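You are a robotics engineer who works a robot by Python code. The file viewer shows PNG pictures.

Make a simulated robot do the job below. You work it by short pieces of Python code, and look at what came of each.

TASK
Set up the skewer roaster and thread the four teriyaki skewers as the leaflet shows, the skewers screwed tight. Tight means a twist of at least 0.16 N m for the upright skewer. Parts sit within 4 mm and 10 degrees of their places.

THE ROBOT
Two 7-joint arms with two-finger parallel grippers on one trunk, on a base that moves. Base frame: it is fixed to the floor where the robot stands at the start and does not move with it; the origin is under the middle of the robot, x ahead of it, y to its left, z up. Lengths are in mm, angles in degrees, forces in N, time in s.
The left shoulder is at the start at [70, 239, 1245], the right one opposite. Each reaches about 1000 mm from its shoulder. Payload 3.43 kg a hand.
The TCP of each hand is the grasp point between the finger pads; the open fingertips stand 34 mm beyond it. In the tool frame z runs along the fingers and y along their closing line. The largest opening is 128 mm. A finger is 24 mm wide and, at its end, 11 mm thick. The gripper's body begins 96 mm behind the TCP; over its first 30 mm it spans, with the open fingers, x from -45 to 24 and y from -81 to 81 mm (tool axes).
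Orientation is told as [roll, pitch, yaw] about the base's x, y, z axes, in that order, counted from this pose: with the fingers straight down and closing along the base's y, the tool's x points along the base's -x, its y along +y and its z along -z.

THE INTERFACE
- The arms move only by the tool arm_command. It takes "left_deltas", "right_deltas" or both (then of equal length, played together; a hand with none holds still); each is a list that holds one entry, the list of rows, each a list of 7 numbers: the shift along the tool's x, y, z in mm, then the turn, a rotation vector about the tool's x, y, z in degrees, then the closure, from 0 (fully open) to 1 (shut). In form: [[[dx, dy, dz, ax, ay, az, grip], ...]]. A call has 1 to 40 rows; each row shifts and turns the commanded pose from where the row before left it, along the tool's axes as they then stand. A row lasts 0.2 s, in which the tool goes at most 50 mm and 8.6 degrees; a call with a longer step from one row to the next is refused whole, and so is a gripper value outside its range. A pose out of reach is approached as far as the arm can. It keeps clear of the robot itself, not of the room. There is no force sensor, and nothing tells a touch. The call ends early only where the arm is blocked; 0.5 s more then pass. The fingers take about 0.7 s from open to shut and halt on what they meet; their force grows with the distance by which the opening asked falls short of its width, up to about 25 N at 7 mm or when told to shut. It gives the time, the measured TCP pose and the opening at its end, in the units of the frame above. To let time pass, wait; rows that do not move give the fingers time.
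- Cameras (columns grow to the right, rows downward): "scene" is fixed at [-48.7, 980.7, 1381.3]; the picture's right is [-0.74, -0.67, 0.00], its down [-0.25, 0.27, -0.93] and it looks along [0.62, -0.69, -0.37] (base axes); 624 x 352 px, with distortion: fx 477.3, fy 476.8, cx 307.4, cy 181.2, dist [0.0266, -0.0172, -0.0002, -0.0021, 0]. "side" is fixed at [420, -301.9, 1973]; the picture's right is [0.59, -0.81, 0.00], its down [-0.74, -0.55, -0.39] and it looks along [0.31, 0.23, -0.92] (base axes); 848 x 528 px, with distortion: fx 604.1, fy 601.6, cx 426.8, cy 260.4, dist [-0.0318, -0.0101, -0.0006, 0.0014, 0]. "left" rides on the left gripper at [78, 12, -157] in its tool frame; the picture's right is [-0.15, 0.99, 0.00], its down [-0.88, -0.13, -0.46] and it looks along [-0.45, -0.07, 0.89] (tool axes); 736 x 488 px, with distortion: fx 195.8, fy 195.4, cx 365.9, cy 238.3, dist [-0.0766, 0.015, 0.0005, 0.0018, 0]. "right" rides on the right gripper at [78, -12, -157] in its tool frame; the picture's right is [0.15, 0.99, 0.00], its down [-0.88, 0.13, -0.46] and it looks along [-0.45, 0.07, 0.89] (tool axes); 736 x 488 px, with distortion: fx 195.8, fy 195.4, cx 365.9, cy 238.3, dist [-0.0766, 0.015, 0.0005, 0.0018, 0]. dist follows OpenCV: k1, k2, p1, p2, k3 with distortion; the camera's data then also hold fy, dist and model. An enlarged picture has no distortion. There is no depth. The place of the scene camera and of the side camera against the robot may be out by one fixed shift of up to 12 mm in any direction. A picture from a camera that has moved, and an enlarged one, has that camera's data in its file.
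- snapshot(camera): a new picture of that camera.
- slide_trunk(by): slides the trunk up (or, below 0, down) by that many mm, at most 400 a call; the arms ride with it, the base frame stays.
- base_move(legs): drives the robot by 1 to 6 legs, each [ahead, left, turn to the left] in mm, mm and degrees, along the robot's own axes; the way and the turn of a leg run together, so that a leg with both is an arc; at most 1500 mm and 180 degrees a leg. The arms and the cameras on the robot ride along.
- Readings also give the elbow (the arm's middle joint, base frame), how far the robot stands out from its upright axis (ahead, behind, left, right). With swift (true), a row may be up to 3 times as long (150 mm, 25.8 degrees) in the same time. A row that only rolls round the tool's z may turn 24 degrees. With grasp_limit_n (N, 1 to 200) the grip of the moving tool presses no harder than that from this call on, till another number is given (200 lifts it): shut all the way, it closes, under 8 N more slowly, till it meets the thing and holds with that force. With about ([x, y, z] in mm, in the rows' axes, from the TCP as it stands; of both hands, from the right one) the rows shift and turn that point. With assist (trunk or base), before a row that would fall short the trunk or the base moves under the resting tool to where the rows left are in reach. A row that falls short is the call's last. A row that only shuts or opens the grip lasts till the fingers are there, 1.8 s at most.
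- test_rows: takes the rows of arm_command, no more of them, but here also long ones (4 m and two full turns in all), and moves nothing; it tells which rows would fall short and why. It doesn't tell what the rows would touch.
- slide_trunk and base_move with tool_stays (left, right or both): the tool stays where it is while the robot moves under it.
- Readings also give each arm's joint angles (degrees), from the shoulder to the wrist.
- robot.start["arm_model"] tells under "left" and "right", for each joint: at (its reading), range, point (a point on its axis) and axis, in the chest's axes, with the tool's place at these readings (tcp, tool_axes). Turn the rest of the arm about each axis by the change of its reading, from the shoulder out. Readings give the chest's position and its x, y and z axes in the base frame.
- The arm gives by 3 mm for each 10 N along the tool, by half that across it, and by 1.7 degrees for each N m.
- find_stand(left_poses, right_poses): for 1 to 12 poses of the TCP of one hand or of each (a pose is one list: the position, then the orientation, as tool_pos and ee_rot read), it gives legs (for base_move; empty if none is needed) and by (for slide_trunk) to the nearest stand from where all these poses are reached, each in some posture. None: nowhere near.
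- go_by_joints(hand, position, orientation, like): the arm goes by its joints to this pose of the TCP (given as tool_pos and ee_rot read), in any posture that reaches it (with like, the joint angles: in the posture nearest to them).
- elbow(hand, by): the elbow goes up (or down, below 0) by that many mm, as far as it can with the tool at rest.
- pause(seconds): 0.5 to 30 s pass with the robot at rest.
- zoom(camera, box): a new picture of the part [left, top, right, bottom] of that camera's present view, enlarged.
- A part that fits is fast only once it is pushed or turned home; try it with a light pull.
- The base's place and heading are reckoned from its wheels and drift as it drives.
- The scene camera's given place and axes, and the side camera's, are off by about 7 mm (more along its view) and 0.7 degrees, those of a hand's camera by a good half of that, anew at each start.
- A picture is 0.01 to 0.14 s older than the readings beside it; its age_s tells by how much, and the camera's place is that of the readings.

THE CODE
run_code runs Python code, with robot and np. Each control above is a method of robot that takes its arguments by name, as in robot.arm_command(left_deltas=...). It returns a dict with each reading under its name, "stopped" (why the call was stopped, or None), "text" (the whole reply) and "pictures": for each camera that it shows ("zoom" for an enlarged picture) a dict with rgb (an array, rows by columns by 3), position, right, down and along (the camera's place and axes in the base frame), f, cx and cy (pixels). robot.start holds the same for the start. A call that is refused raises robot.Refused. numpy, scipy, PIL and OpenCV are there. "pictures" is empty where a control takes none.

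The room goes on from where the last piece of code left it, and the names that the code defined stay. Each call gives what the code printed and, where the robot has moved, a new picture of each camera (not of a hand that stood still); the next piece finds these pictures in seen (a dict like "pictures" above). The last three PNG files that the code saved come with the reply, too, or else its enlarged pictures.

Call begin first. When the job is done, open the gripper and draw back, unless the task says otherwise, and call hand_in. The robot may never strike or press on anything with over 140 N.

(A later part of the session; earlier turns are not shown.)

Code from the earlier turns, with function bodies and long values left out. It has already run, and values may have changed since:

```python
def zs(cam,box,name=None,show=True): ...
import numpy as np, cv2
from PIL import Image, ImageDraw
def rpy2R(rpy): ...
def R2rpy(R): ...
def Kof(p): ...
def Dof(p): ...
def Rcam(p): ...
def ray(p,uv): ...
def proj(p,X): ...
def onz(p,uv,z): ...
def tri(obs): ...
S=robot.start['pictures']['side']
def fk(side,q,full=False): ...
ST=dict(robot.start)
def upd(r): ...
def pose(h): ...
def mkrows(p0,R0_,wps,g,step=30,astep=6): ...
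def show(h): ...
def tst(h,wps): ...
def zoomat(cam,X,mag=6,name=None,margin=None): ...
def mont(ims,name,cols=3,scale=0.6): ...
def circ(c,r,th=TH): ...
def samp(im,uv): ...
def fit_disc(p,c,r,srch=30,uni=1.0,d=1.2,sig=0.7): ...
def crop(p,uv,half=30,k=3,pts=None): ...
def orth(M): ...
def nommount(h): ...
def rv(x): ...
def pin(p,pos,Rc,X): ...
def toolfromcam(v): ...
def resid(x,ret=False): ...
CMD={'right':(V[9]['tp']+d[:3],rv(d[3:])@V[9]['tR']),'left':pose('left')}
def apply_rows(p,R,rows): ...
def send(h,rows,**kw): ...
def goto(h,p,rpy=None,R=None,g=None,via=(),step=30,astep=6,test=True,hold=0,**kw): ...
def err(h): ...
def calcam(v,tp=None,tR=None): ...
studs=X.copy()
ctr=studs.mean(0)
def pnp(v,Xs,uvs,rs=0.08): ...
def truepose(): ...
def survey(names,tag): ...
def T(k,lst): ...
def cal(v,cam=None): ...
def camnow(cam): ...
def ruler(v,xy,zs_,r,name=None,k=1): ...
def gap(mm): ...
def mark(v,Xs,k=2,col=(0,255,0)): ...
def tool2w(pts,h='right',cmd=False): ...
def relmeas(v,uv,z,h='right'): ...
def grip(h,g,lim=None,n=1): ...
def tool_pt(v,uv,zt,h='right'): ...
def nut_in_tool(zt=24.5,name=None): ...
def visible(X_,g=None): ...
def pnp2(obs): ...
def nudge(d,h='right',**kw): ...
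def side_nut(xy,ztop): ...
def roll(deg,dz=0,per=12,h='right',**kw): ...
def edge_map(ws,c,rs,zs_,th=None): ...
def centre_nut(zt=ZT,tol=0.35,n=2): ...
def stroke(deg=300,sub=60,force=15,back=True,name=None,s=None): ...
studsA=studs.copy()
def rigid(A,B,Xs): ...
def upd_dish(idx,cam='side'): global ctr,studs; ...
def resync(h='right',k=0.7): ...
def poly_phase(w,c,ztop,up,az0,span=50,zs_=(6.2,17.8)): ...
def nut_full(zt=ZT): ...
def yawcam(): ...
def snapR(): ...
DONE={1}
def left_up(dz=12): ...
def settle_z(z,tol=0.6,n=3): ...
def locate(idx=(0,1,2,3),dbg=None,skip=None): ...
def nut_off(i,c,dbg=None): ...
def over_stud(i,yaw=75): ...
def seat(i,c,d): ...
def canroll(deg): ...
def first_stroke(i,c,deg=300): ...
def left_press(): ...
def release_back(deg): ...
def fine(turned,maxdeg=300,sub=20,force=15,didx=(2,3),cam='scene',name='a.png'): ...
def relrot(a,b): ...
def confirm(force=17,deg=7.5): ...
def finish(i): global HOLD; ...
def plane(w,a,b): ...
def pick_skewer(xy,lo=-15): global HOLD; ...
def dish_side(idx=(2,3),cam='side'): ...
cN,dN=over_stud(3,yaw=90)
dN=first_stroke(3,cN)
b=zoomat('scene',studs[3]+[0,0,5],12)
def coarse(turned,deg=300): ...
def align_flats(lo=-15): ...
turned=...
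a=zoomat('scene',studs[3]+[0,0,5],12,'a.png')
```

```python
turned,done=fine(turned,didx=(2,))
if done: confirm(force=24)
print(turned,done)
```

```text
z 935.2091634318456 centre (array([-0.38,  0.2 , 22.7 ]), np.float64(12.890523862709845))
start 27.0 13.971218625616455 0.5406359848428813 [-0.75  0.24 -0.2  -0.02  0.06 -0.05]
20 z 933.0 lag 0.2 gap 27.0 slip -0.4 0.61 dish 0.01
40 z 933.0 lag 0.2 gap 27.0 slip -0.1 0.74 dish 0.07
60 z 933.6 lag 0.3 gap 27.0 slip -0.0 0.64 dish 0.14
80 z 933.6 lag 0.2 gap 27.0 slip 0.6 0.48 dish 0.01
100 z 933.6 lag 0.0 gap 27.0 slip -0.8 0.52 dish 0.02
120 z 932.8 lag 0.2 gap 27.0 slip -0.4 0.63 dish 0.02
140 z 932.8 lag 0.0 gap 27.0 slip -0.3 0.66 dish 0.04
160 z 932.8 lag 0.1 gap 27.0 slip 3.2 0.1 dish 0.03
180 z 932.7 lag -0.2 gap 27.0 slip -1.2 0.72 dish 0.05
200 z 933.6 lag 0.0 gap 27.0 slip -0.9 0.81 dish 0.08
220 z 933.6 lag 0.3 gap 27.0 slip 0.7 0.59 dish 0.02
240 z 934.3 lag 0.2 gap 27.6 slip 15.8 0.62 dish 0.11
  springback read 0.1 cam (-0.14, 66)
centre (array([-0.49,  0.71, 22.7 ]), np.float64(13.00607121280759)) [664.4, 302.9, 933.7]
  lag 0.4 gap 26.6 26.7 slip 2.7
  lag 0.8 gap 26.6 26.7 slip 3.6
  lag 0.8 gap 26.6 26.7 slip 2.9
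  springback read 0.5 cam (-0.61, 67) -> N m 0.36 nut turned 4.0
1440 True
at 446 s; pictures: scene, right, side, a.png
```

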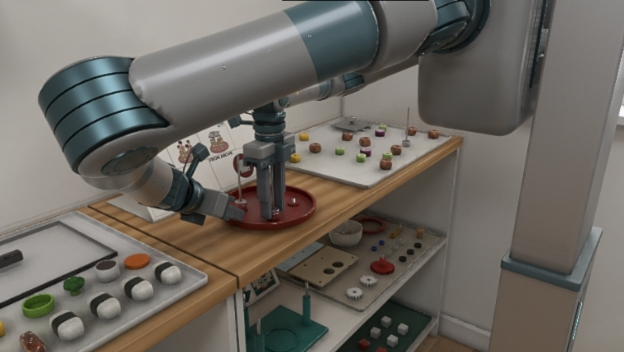

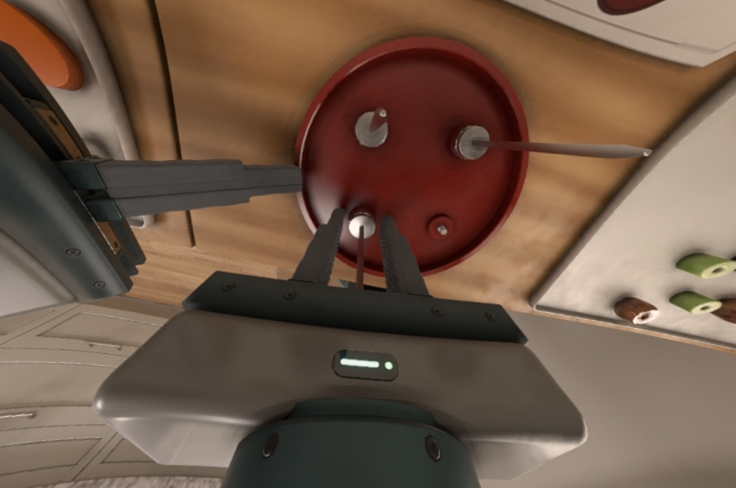

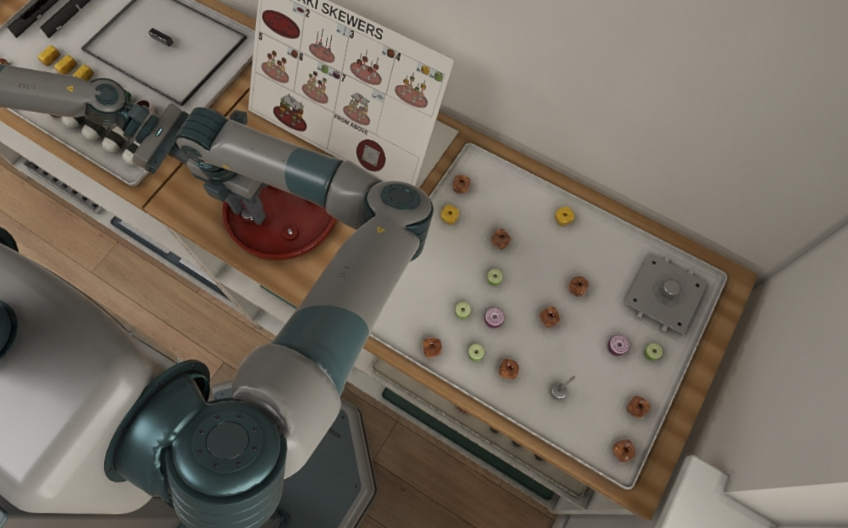

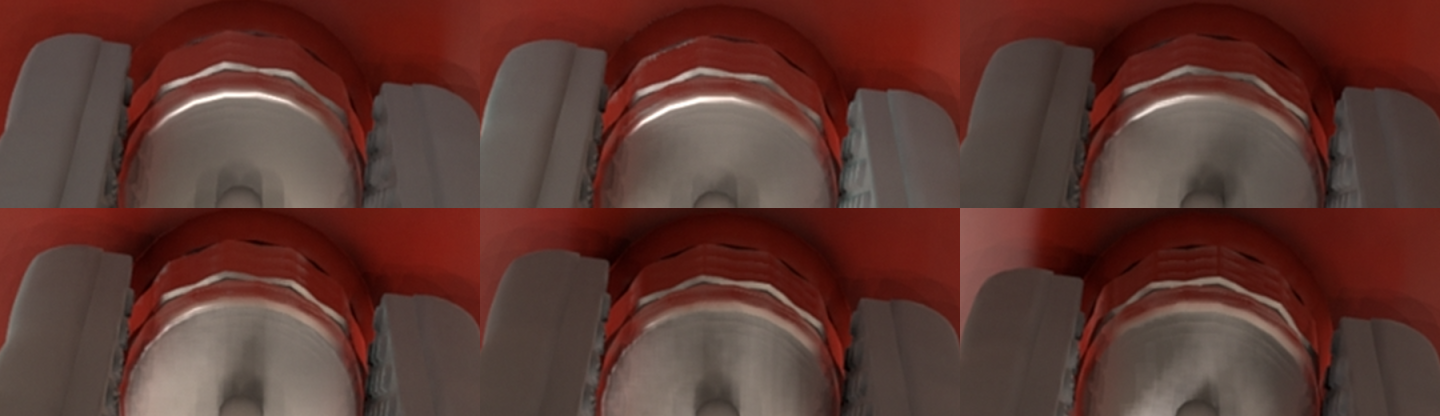

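```python
def lift(z=1085):
    resync();p=CMD['right'][0];goto('right',(p[0],p[1],z),step=15)
def dish_hand(dbg=None):
    """dish pose from the hand camera, hovering high; uses the tips and the free studs"""
    A=[];B=[];ims=[]
    for i in range(4):
        X_=studs[i].copy();r0=2.82;kw={}
        if i in DONE: X_[2]=909.0;r0=13;kw=dict(uni=0)
        if not all(visible(q) for q in (circ(X_,r0*0.8)[::16] if i in DONE else [X_])): continue
        v=zoomat('right',X_);w=cal(v);uv,r_,s_,pts=fit_disc(w,X_,r0,srch=20,**kw);ims.append(crop(v,uv,70,2,pts[::4]))
        if abs(r_-r0)<0.3: A.append(i);B.append(np.r_[onz(w,uv,X_[2])[:2],studs[i][2]])
    if dbg: mont(ims,dbg,4,1)
    new,t,e=rigid(studsA[A],np.array(B),studsA);print('dish by hand',A,new.mean(0)-ctr,round(t,2),round(e,2));return new
HOLD=False;lift();DONE.add(3)
goto('right',(ctr[0],ctr[1],1085),(0,0,-30),astep=8,g=gap(100));resync();studs=dish_hand('a.png');ctr=studs.mean(0)
def retighten(i,force=24,deg=9):
    s=studs[i];goto('right',(s[0],s[1],1085),(0,0,-30),g=gap(40));resync();goto('right',(s[0],s[1],945),step=12);resync(k=.5)
    c=nut_in_tool(ST['right_tool_pos'][2]-909.2)[0];print(c);assert np.hypot(*c[:2])<4
    p=CMD['right'][0]+CMD['right'][1]@[c[0],c[1],0];p[2]=934.5;goto('right',p,step=5)
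    confirm(force,deg);lift()
retighten(0)
```

```text
dish by hand [1, 2] [ 0.46 -1.14  0.  ] -0.56 0.25
[ 1.29 -0.22 36.4 ]
centre (array([-0.67, -0.32, 22.7 ]), np.float64(13.022533007609304)) [749.9, 320.7, 933.4]
  lag 0.5 gap 26.7 26.8 slip 0.8
  lag 0.5 gap 26.7 26.7 slip 1.3
  lag 0.7 gap 26.7 26.7 slip 1.5
  springback read 0.9 cam (-0.71, 17) -> N m 0.42 nut turned 6.7
at 465 s; pictures: scene, right, side, a.png
```

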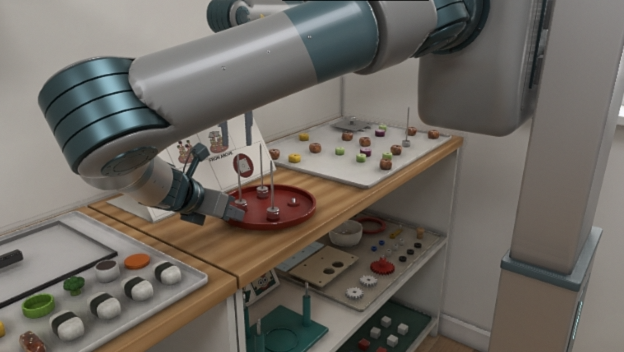

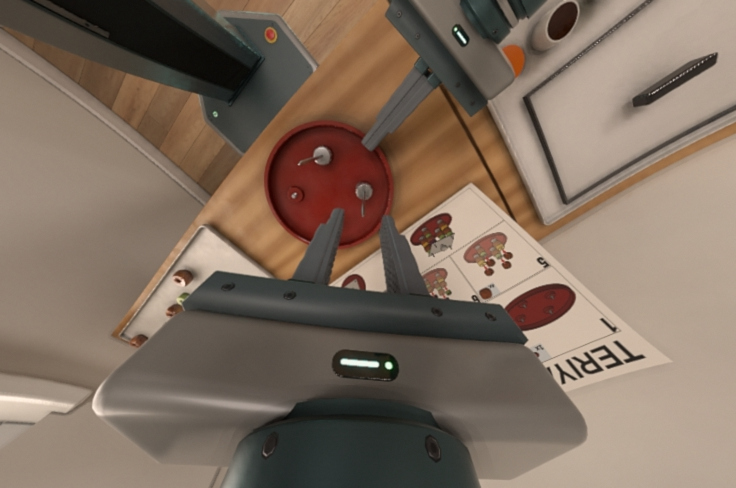

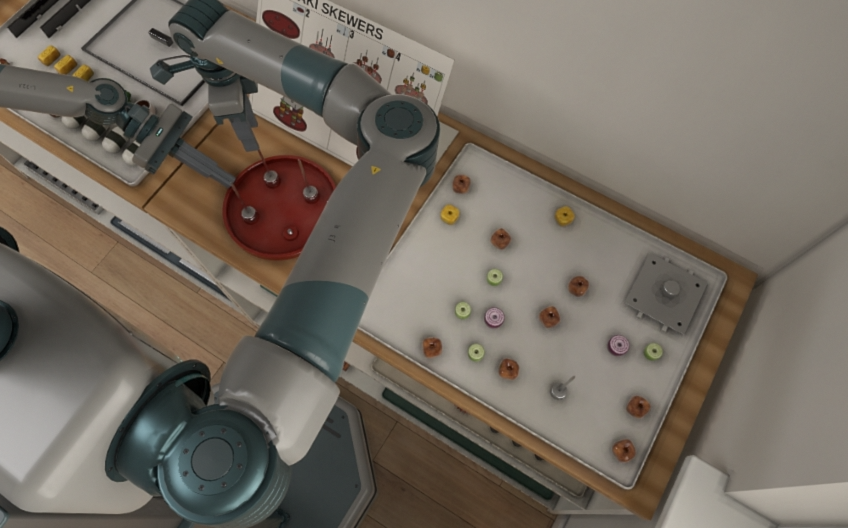

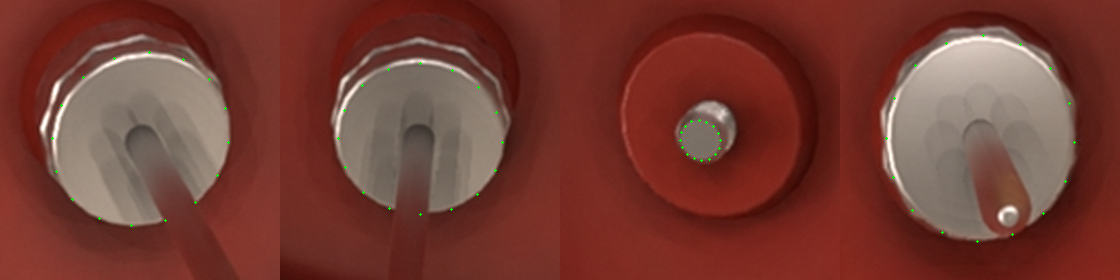

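```python
left_up()
v1=zs('scene',[420,60,520,120]);v1['cam']='scene';v2=zs('side',[640,430,800,528]);v2['cam']='side'
mont([v1['rgb'],v2['rgb']],'a.png',2,1)
Sw=cal(S,'side');Cw=cal(robot.start['pictures']['scene'],'scene')
print(tri([(Sw,(689,457)),(Cw,(441,92))]));print(tri([(Sw,(723,492)),(Cw,(464,88))]))
print(onz(Sw,(757,275),880),onz(Sw,(655,515),880))
```

```text
left [687.7, 397.2, 940.5]
(array([ 709.81, -575.1 , 1034.32]), [1.55, 1.55])
(array([ 674.43, -639.45, 1046.48]), [15.09, 15.09])
[1142.86 -578.22  880.  ] [ 638.68 -616.36  880.  ]
at 466 s; pictures: scene, left, side, a.png
```

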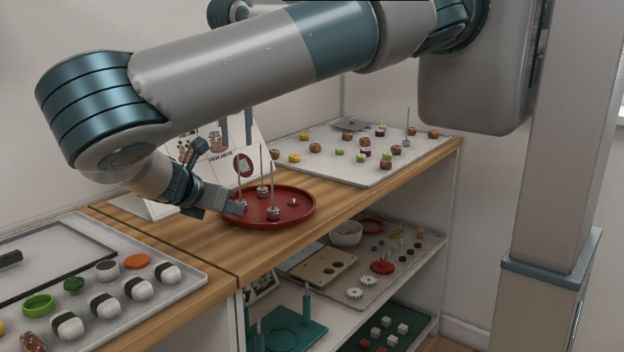

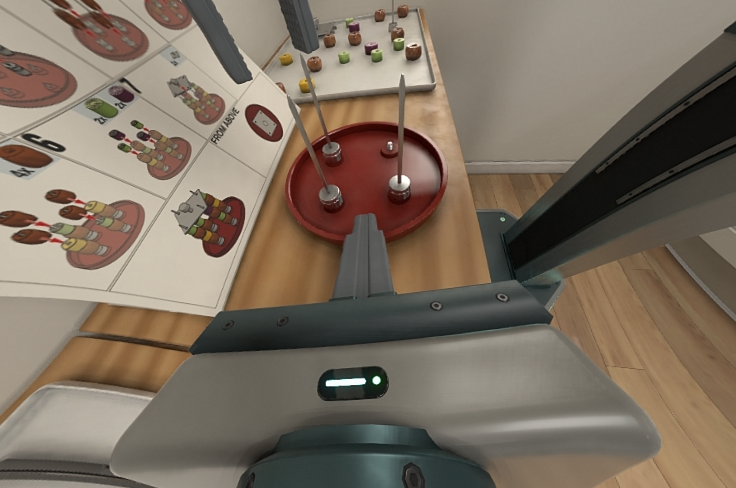

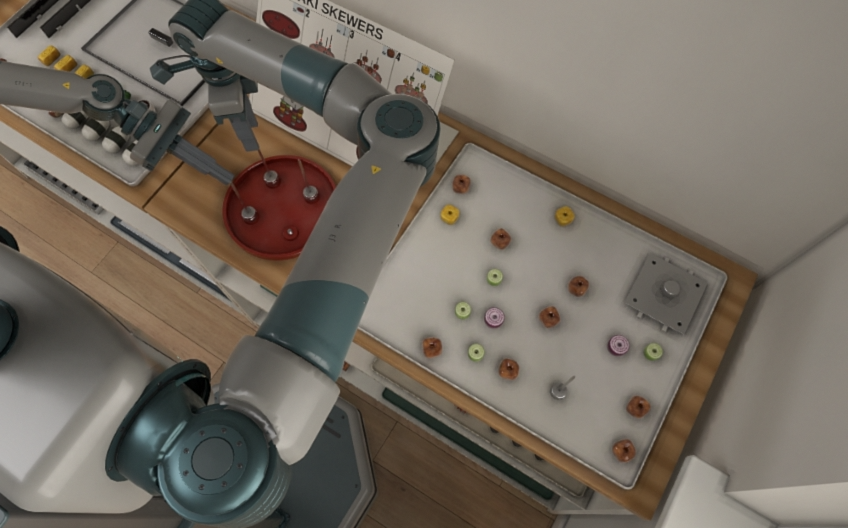

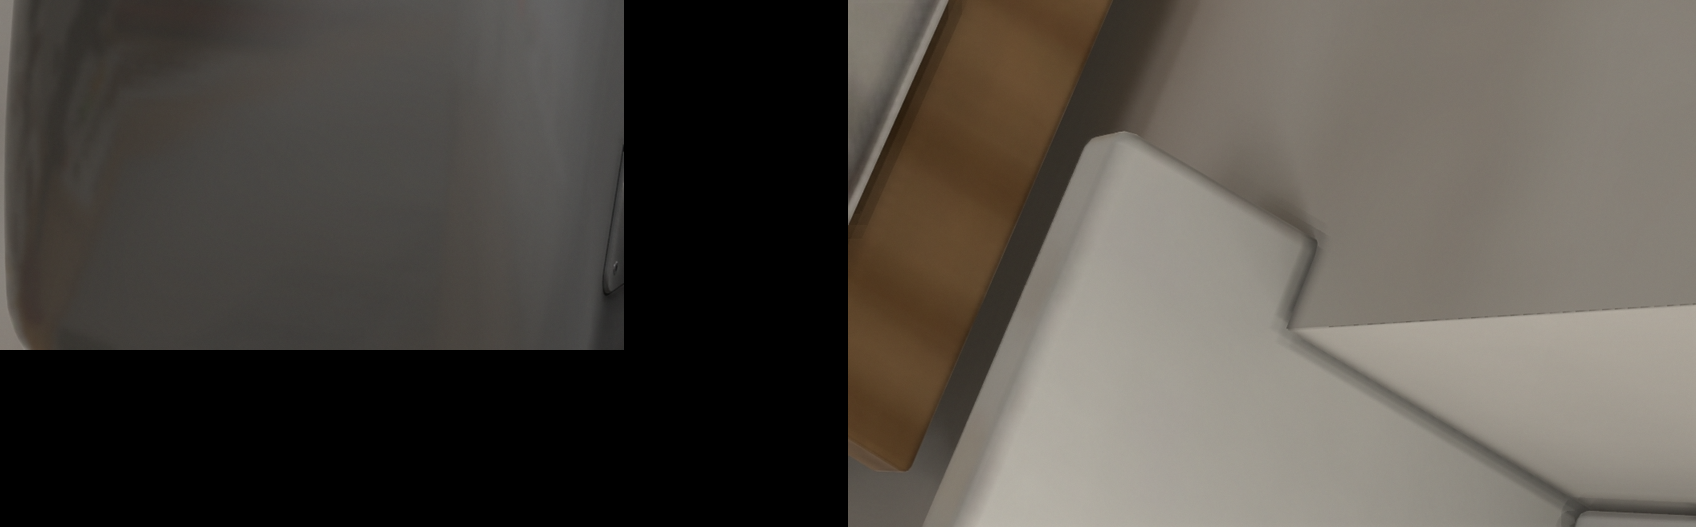

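```python
resync()
goto('right',(750,50,1085),(0,0,-40),step=25);
goto('right',(760,-200,1085),(0,0,-40),step=25);show('right');print(ST['stands out'])
goto('right',(720,-376,1080),(0,0,-40),step=15);show('right');print(ST['stands out'],err('right'))
v=zoomat('right',[720,-376,960]);ruler(v,(720,-376),[901,1017.5],[12.9,1.5],'b.png');
```

```text
right [760.6, -204.3, 1085.3] [0.3, 0.0, -39.8] gap 39.7 q [82.2, 66.0, -84.6, 123.6, -93.8, 89.8, -78.4] elb [570.2, -486.2, 1324.2] chest [252.4, 108.5, 1347.9] t 472.1
[548.0, 299.0, 711.0, 691.0]
right [720.2, -376.1, 1076.8] [0.3, 0.0, -39.8] gap 39.7 q [77.7, 87.1, -82.6, 118.2, -92.9, 85.5, -104.7] elb [424.2, -545.0, 1341.3] chest [251.6, 109.2, 1346.8] t 475.8
[514.0, 299.0, 710.0, 738.0] [ 0.2  -0.1  -3.2   0.23 -0.19  0.2 ]
at 476 s; pictures: scene, right, side, b.png
```

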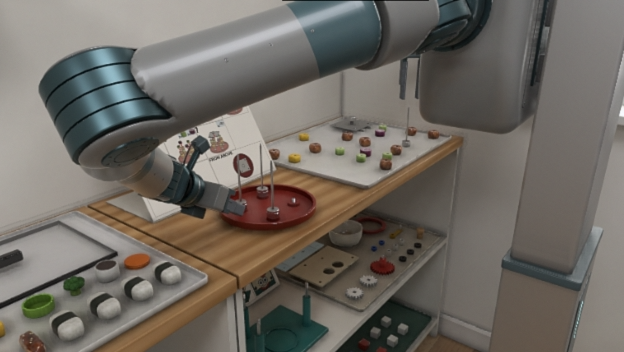

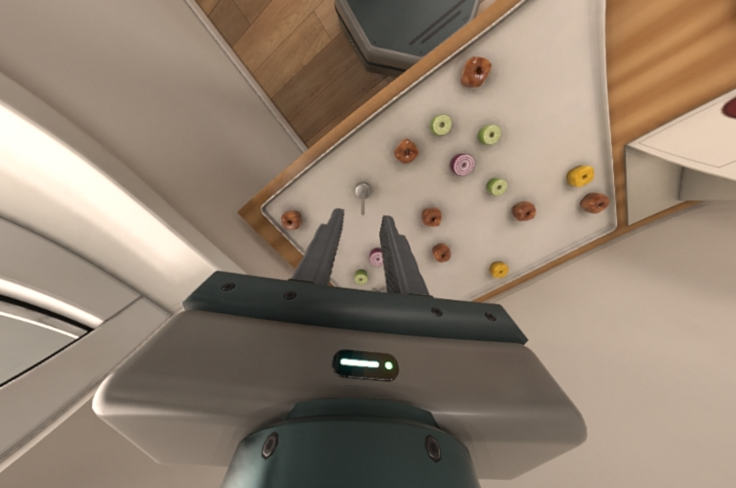

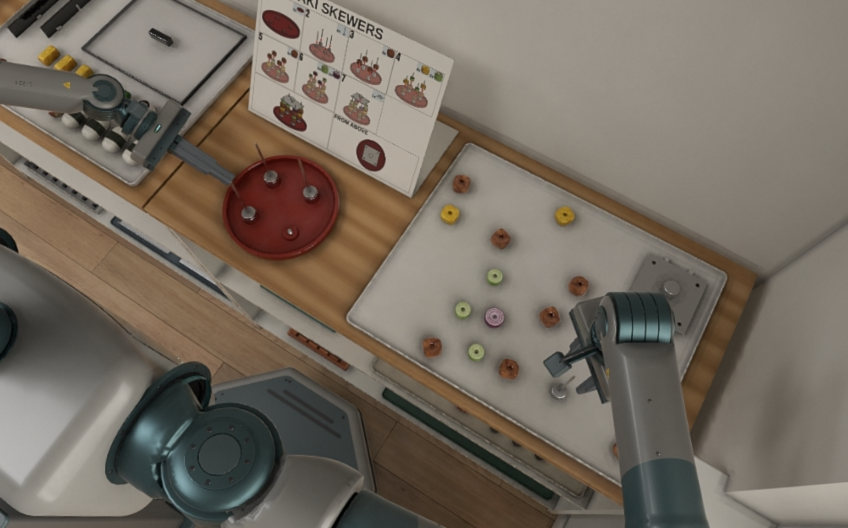

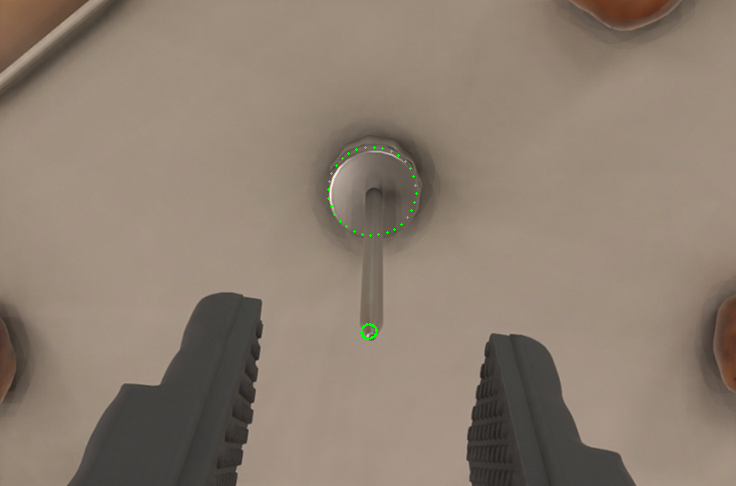

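```python
pick_skewer((720.8,-376.0));show('right')
goto('right',(700,100,1085),(0,0,40),via=[((760,-200,1085),rpy2R((0,0,-30)))],step=22)
print(dish_side((2,),'scene'))
cN,dN=over_stud(2,yaw=80);print(canroll(300))
```

```text
pre [-2.32 -2.   44.2 ] 12.976251101938457 16.463946783783648 0.08663499564868402
z 924.4912341387851
centre (array([-0.94, -0.39, 22.7 ]), np.float64(13.025212111180572)) (np.float64(12.323725380552169), np.float64(0.15406898652584702))
gap 26.6 [721.3, -376.6, 922.9] (array([-0.7 ,  0.09, 22.7 ]), np.float64(12.924537372413324), (np.float64(13.222581212370692), np.float64(0.17028770150768155)))
lifted 26.6 (array([-0.73, -0.2 , 22.7 ]), np.float64(12.967569345311562), np.float64(6.635341644287109))
right [720.2, -375.5, 1085.9] [0.0, 0.2, -41.2] gap 26.6 q [77.1, 86.8, -80.5, 118.1, -92.2, 87.1, -103.1] elb [424.5, -545.0, 1340.1] chest [251.7, 109.3, 1346.9] t 487.0
{2: array([-0.37,  0.05,  0.  ])}
right [682.5, 211.9, 949.1] [-0.3, -0.1, 79.7] gap 26.6 q [75.7, 7.5, -100.0, 109.1, -108.0, 83.9, -151.4] elb [752.4, -118.6, 1232.3] chest [253.1, 111.8, 1344.6] t 497.7
  bottom-stud [ 0.18 -0.39  7.24] true-cmd [-0.11 -0.52  1.05] n 0 0
  bottom-stud [0.97 0.08 3.05] true-cmd [ 0.81 -0.34  0.89] n 1 0.07
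  bottom-stud [ 0.57 -0.26  3.24] true-cmd [ 1.27 -0.58  1.55] n 0 0
  bottom-stud [ 0.47 -0.06  2.04] true-cmd [ 1.65 -0.6   0.98] n 0 0
every row is in reach
at 499 s; pictures: scene, right, side, a.png, b.png
```

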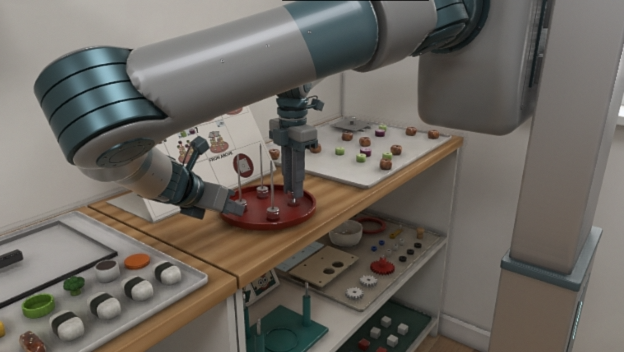

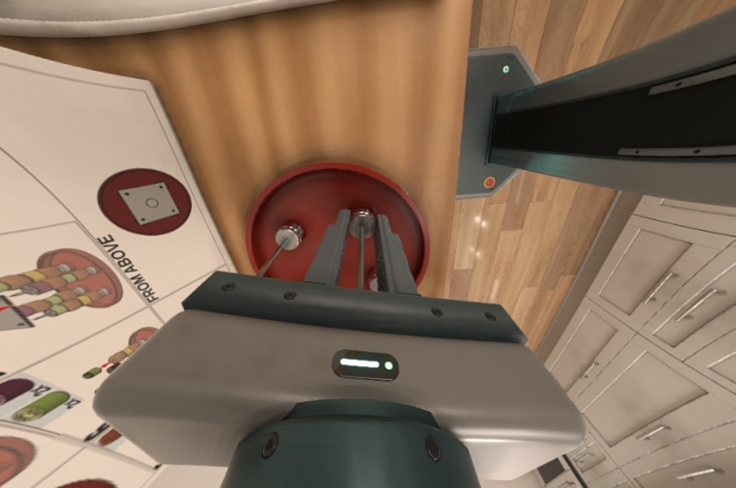

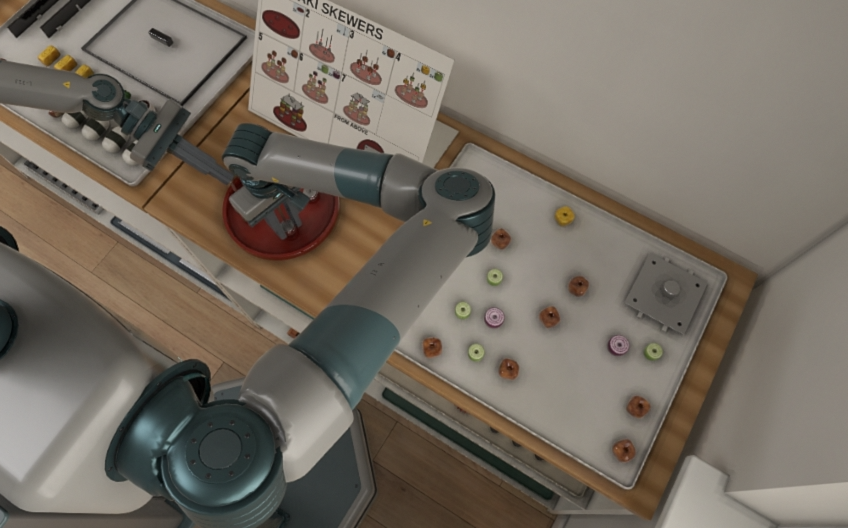

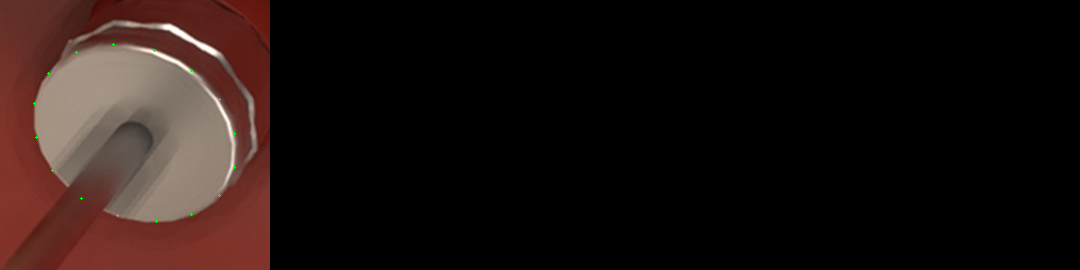

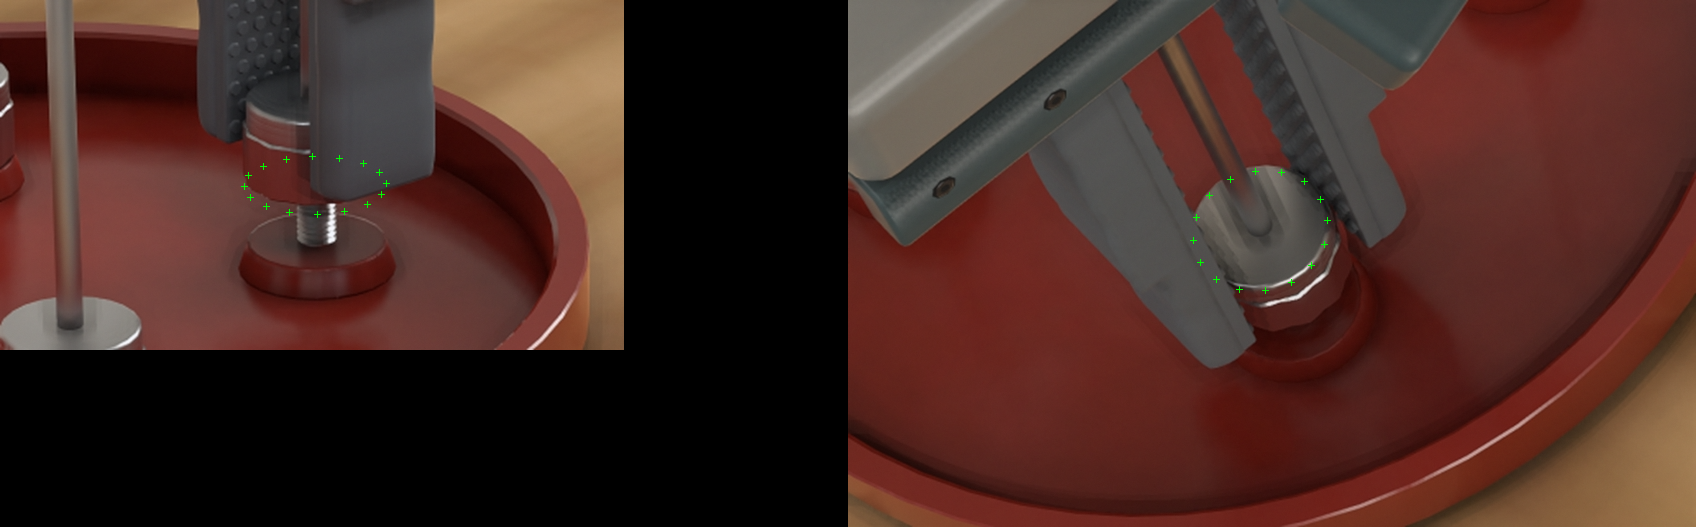

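```python
def locate(idx=(0,1,2,3),dbg=None,skip=None):
    obs=[];ims=[]
    for i in idx:
        if i==skip: continue
        X_=studs[i].copy();r0=2.82;kw={};tol=.25
        if i in DONE: X_[2]=909.0;r0=13.1;kw=dict(uni=0);tol=.5
        if not all(visible(q) for q in (circ(X_,r0*0.8)[::16] if i in DONE else [X_])): continue
        v=zoomat('right',X_);w=cal(v);uv,r_,s_,pts=fit_disc(w,X_,r0,srch=12,**kw)
        ims.append(crop(v,uv,90,1.5,pts[::4]))
        if abs(r_-r0)<tol: obs.append((v,uv,X_))
    if dbg and ims: mont(ims,dbg,4,1)
    if not obs: return None
    return pnp2(obs)
d,e0=nut_off(2,cN);nudge([-0.3,0.4,-4.5],step=2.5)
for k in range(7):
    d,e=nut_off(2,cN)
    if e[2]-e0[2]>1.3: break
    nudge([0,0,-1.0])
a=zoomat('scene',studs[2]+[0,0,0],12);Image.fromarray(mark(a,circ(studs[2]+[0,0,-4.7],14.3)[::4],2)).save('a.png')
```

```text
bottom-stud [0.58 0.31 2.73] true-cmd [ 1.72 -0.25  1.67] n 1 0.08
  bottom-stud [-0.93  0.34 -1.93] true-cmd [ 0.56 -0.56  1.5 ] n 1 0.04
  bottom-stud [-0.95  0.1  -2.24] true-cmd [ 0.53 -0.84  2.2 ] n 1 0.07
  bottom-stud [-0.44 -0.07 -4.69] true-cmd [ 1.   -1.01  0.74] n 1 0.12
  bottom-stud [-0.43 -0.03 -4.67] true-cmd [ 1.   -0.97  1.76] n 1 0.12
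  bottom-stud [-0.44 -0.05 -4.66] true-cmd [ 0.99 -0.98  2.78] n 1 0.12
  bottom-stud [-0.43 -0.03 -4.68] true-cmd [ 1.   -0.96  3.76] n 1 0.12
at 502 s; pictures: scene, right, side, a.png
```

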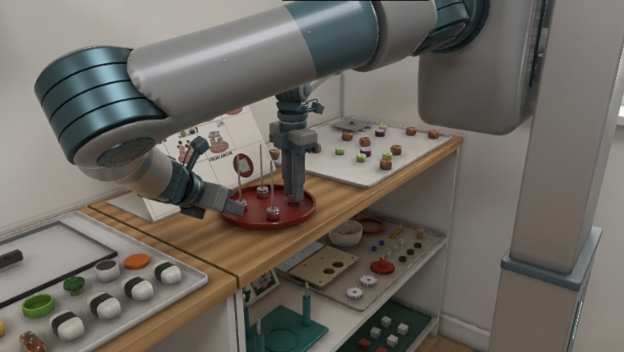

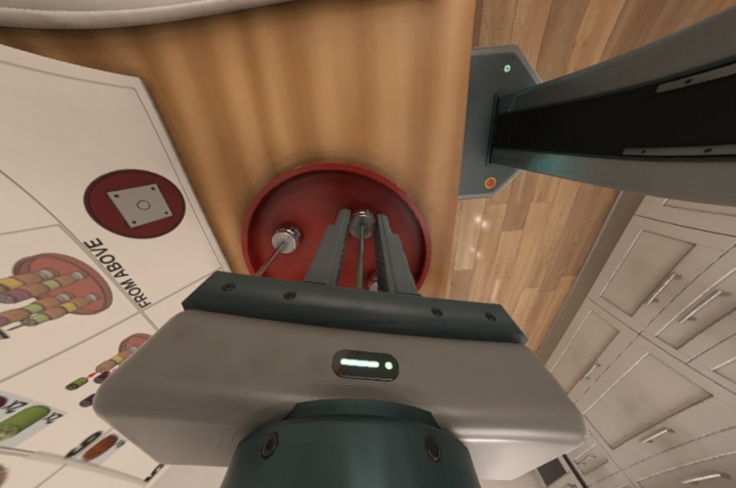

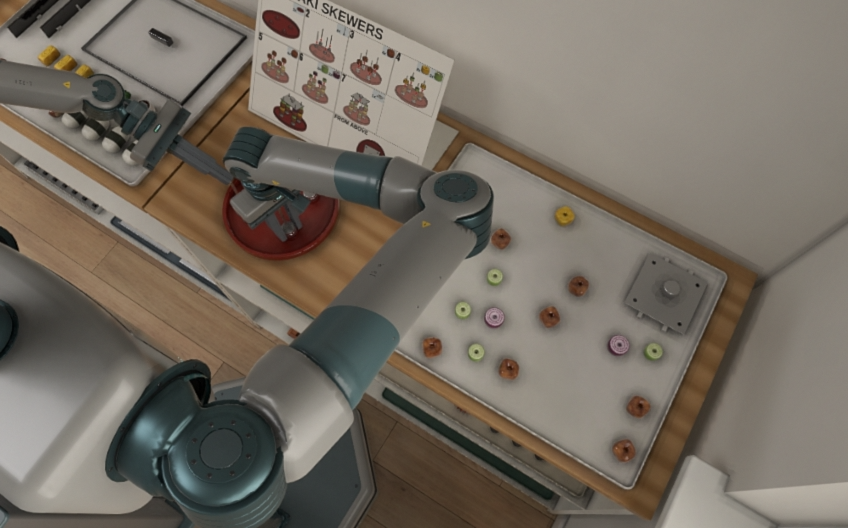

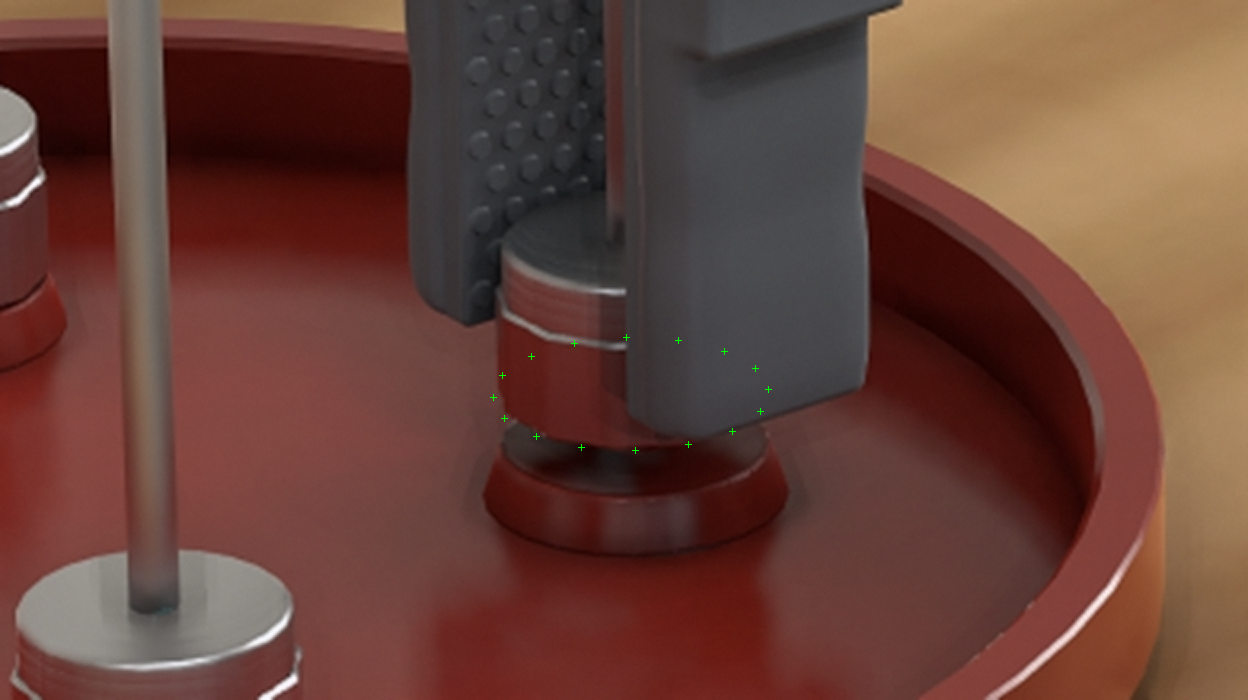

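```python
nudge([0,0,1.5]);dN=first_stroke(2,cN)
nudge([0,0,1.8]);release_back(300);turned=300;align_flats(-12)
left_press()
for k in range(3):
    turned=coarse(turned)
a=zoomat('scene',studs[2]+[0,0,5],12,'a.png');show('right')
```

```text
bottom-stud [ 0.04  0.07 -5.66] true-cmd [ 1.15 -0.28  2.39] n 1 0.09
   J [68.4, 7.9, -93.9, 108.0, -112.8, 90.5, -95.0] elb [734.6, -122.1, 1185.8]
  bottom-stud [ 0.37 -0.13 -5.94] true-cmd [1.59 0.1  2.31] n 2 0.31
   J [60.9, 7.9, -85.6, 107.9, -118.0, 98.7, -38.9] elb [716.2, -125.0, 1138.5]
  bottom-stud [-0.17 -0.52 -5.69] true-cmd [ 1.72 -0.13  2.77] n 3 0.47
   J [60.8, 7.8, -85.4, 107.9, -118.0, 98.9, 21.2] elb [712.7, -121.0, 1138.5]
  bottom-stud [-0.59 -0.35 -5.98] true-cmd [ 1.65 -0.52  2.69] n 3 0.31
   J [60.9, 7.9, -85.5, 108.0, -118.1, 98.8, 81.4] elb [714.6, -124.8, 1133.9]
  bottom-stud [-0.64  0.1  -6.25] true-cmd [ 1.48 -0.55  2.64] n 2 0.18
   J [58.3, 7.6, -82.7, 107.9, -120.1, 101.5, 139.5] elb [708.2, -121.5, 1124.0]
phase 14.850732299528287 1.058362193628383
left [686.6, 398.5, 929.8] [-0.22  1.93  2.75 -0.24 -0.14 -0.03]
stroke at 300 z 936.9 c [-0.09 -0.46] g0 26.8 ph0 14.8 [(26.8, 0.5, 935.8, -0.7), (26.8, 1.4, 936.0, -0.2), (26.8, 0.1, 937.1, 1.2)]
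stroke at 600 z 934.8 c [ 0.2 -0.2] g0 26.6 ph0 14.2 [(26.6, 0.4, 936.1, -0.2), (26.6, 1.2, 935.6, -0.4), (26.6, -0.4, 935.5, -0.2)]
stroke at 900 z 935.0 c [-0.36  0.02] g0 26.8 ph0 13.8 [(26.8, -0.6, 935.9, 1.1), (26.8, 1.0, 934.4, -0.0), (26.8, -1.1, 934.1, -0.0)]
right [684.5, 211.6, 934.8] [-0.1, 0.0, 79.9] gap 39.9 q [87.4, 3.2, -115.3, 107.8, -101.3, 66.8, -147.9] elb [765.9, -85.7, 1313.3] chest [252.7, 109.5, 1345.8] t 561.3
at 561 s; pictures: scene, right, left, side, a.png
```

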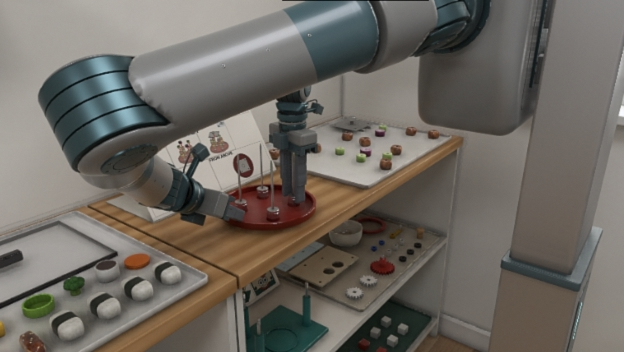

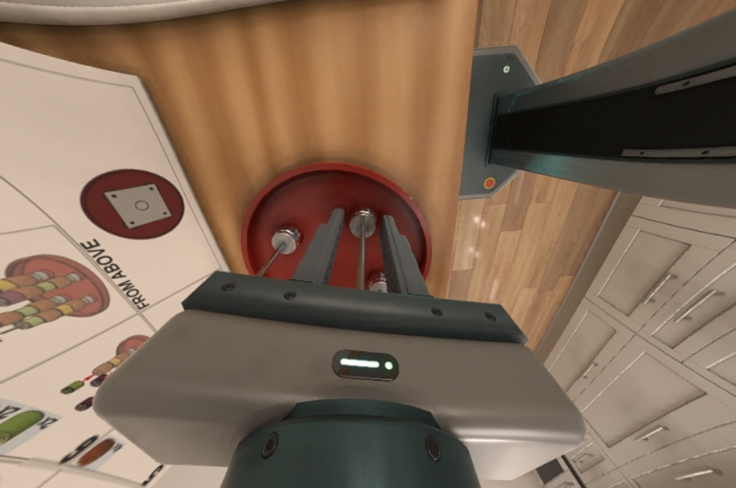

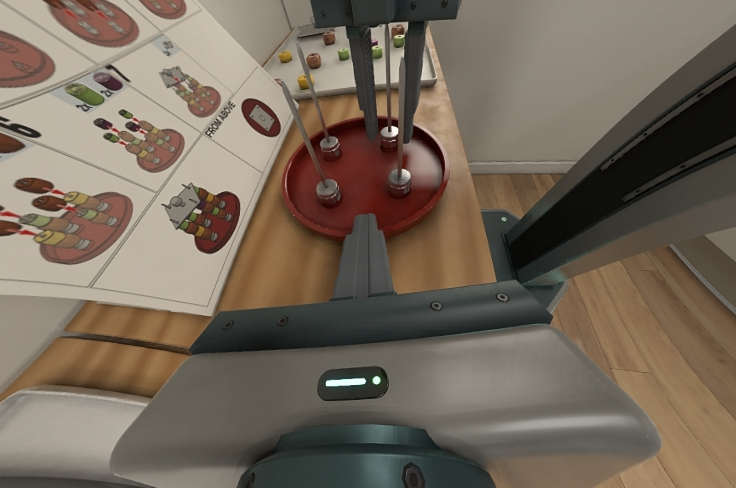

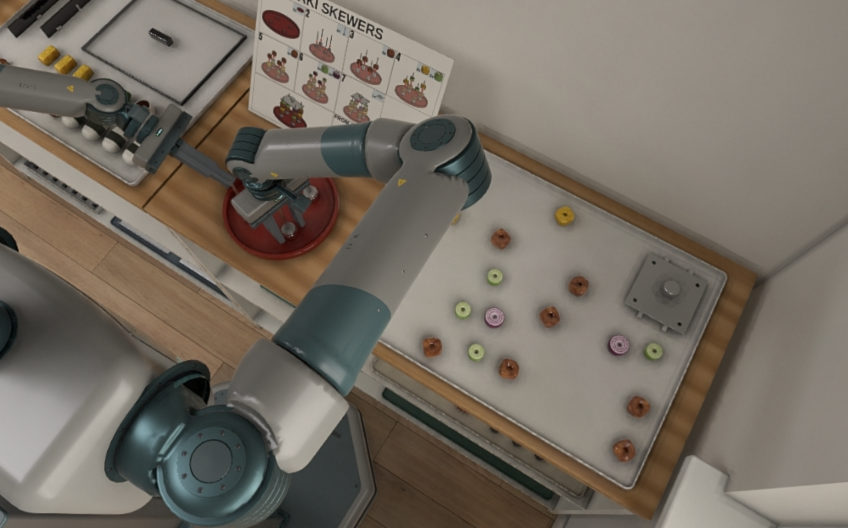

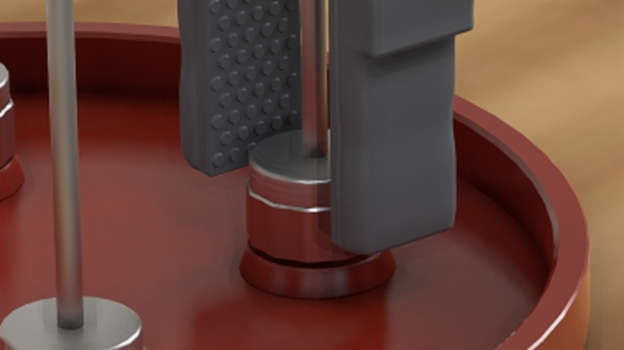

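```python
turned,done=fine(turned,didx=(3,))
if done:
    confirm(force=24);HOLD=False;lift();DONE.add(2)
    goto('right',(ctr[0],ctr[1],1085),(0,0,-30),astep=8)
    retighten(1,24,7.5)
print(turned,done)
```

```text
z 934.7811277686717 centre (array([ 0.11,  0.68, 22.7 ]), np.float64(12.906069217380765))
start 26.8 13.975865367235656 0.6835394413712251 [-1.5  -0.1   0.29 -0.1   0.08 -0.05]
20 z 933.8 lag 0.2 gap 26.7 slip 0.3 0.71 dish 0.01
40 z 933.7 lag 0.2 gap 26.7 slip 0.2 0.61 dish 0.01
60 z 933.6 lag 0.2 gap 26.7 slip 0.3 0.53 dish 0.02
80 z 933.6 lag 0.3 gap 26.7 slip -0.1 0.47 dish 0.03
100 z 933.4 lag 0.2 gap 26.7 slip -0.1 0.58 dish 0.05
120 z 933.4 lag 0.2 gap 26.7 slip -0.1 0.51 dish 0.05
140 z 933.3 lag 0.0 gap 26.7 slip -0.1 0.65 dish 0.05
160 z 933.6 lag 0.2 gap 26.7 slip 0.4 0.58 dish 0.06
180 z 933.5 lag -0.1 gap 26.7 slip 0.9 0.56 dish 0.07
200 z 933.1 lag 0.3 gap 26.7 slip 1.6 0.42 dish 0.07
220 z 933.0 lag 0.4 gap 26.7 slip 1.1 0.46 dish 0.1
240 z 934.0 lag 0.1 gap 27.4 slip 11.5 0.62 dish 0.1
  springback read 0.0 cam (-0.05, 76)
centre (array([ 0.48, -0.5 , 22.7 ]), np.float64(13.127733442138876)) [684.0, 211.6, 934.2]
  lag 0.7 gap 26.9 26.9 slip 1.7
  lag 0.8 gap 26.9 26.9 slip 2.9
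  lag 0.9 gap 26.9 26.9 slip 2.5
  springback read 0.6 cam (-0.57, 109) -> N m 0.34 nut turned 3.7
[ 0.27 -0.15 34.  ]
centre (array([ 0.01,  0.16, 22.7 ]), np.float64(13.146397440806059)) [769.1, 233.0, 933.4]
  lag 0.6 gap 26.6 26.7 slip 0.9
  lag 0.9 gap 26.6 26.7 slip 1.5
  lag 0.9 gap 26.6 26.7 slip 1.5
  springback read 0.5 cam (-0.52, 96) -> N m 0.31 nut turned 4.9
1440 True
at 603 s; pictures: scene, right, side, a.png
```

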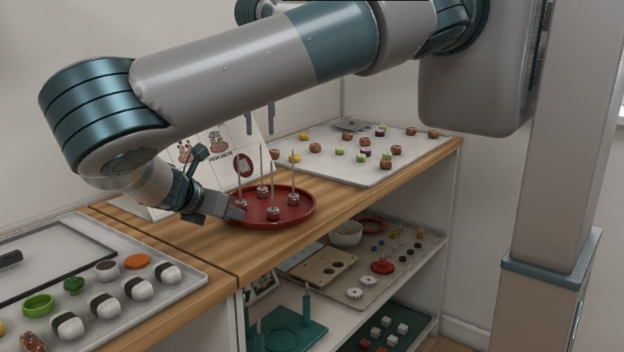

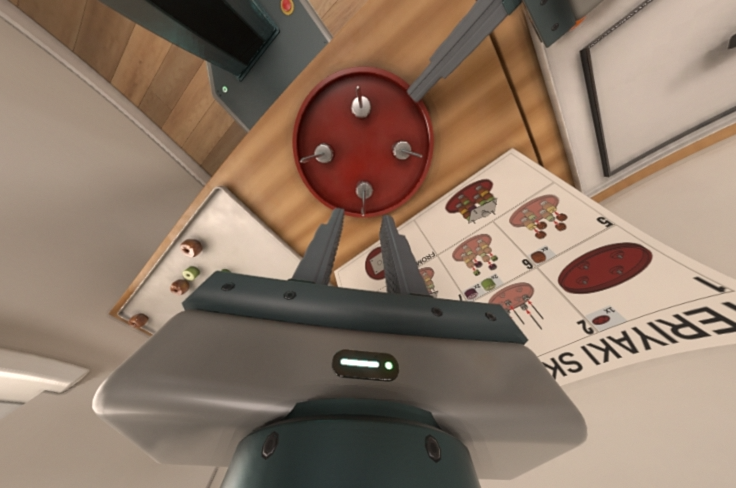

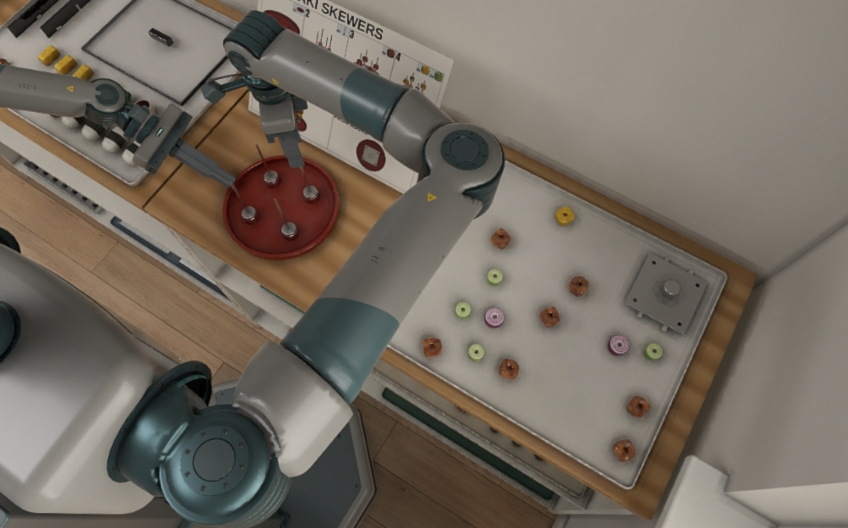

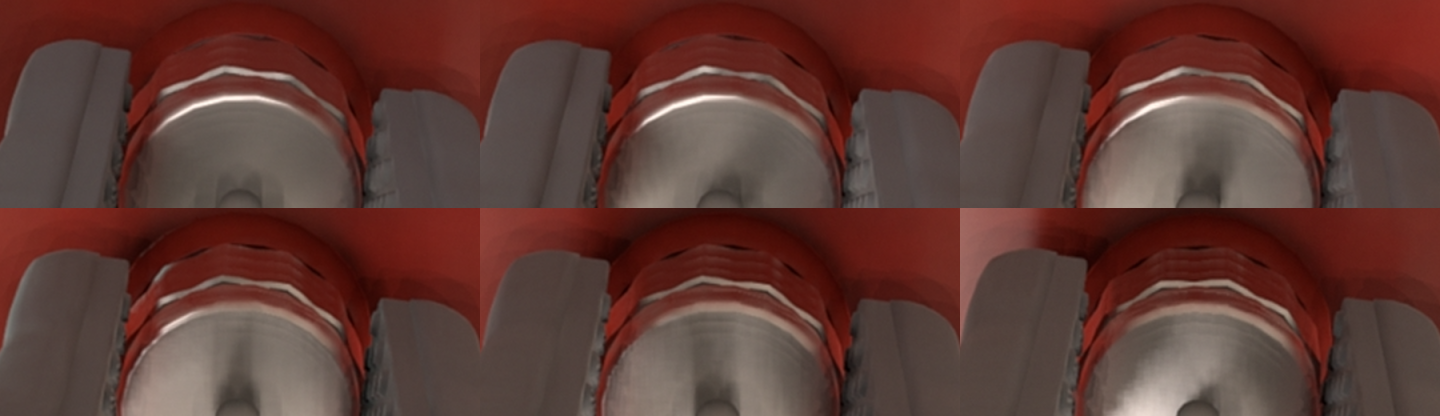

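```python
left_up(25)
goto('left',CMD['left'][0]+[-10,60,120],step=20);goto('left',(612,620,1200),(0,0,40),step=25,g=0.5);resync('left');show('left')
resync();goto('right',(760,200,1100),(0,-25,-10),g=0,astep=6);show('right')
```

```text
left [687.2, 398.7, 954.5]
left [612.6, 619.7, 1199.5] [0.1, 0.1, 40.0] gap 63.8 q [93.0, 86.6, -76.6, 125.7, -80.3, 103.2, -104.1] elb [323.0, 780.4, 1357.1] chest [253.7, 110.3, 1344.3] t 610.7
right [758.8, 200.3, 1101.7] [0.4, -25.0, -10.2] gap 127.8 q [93.1, 5.7, -97.8, 116.1, -111.4, 96.0, -54.9] elb [765.3, -102.4, 1362.6] chest [252.2, 111.8, 1345.5] t 612.8
at 613 s; pictures: scene, right, left, side
```

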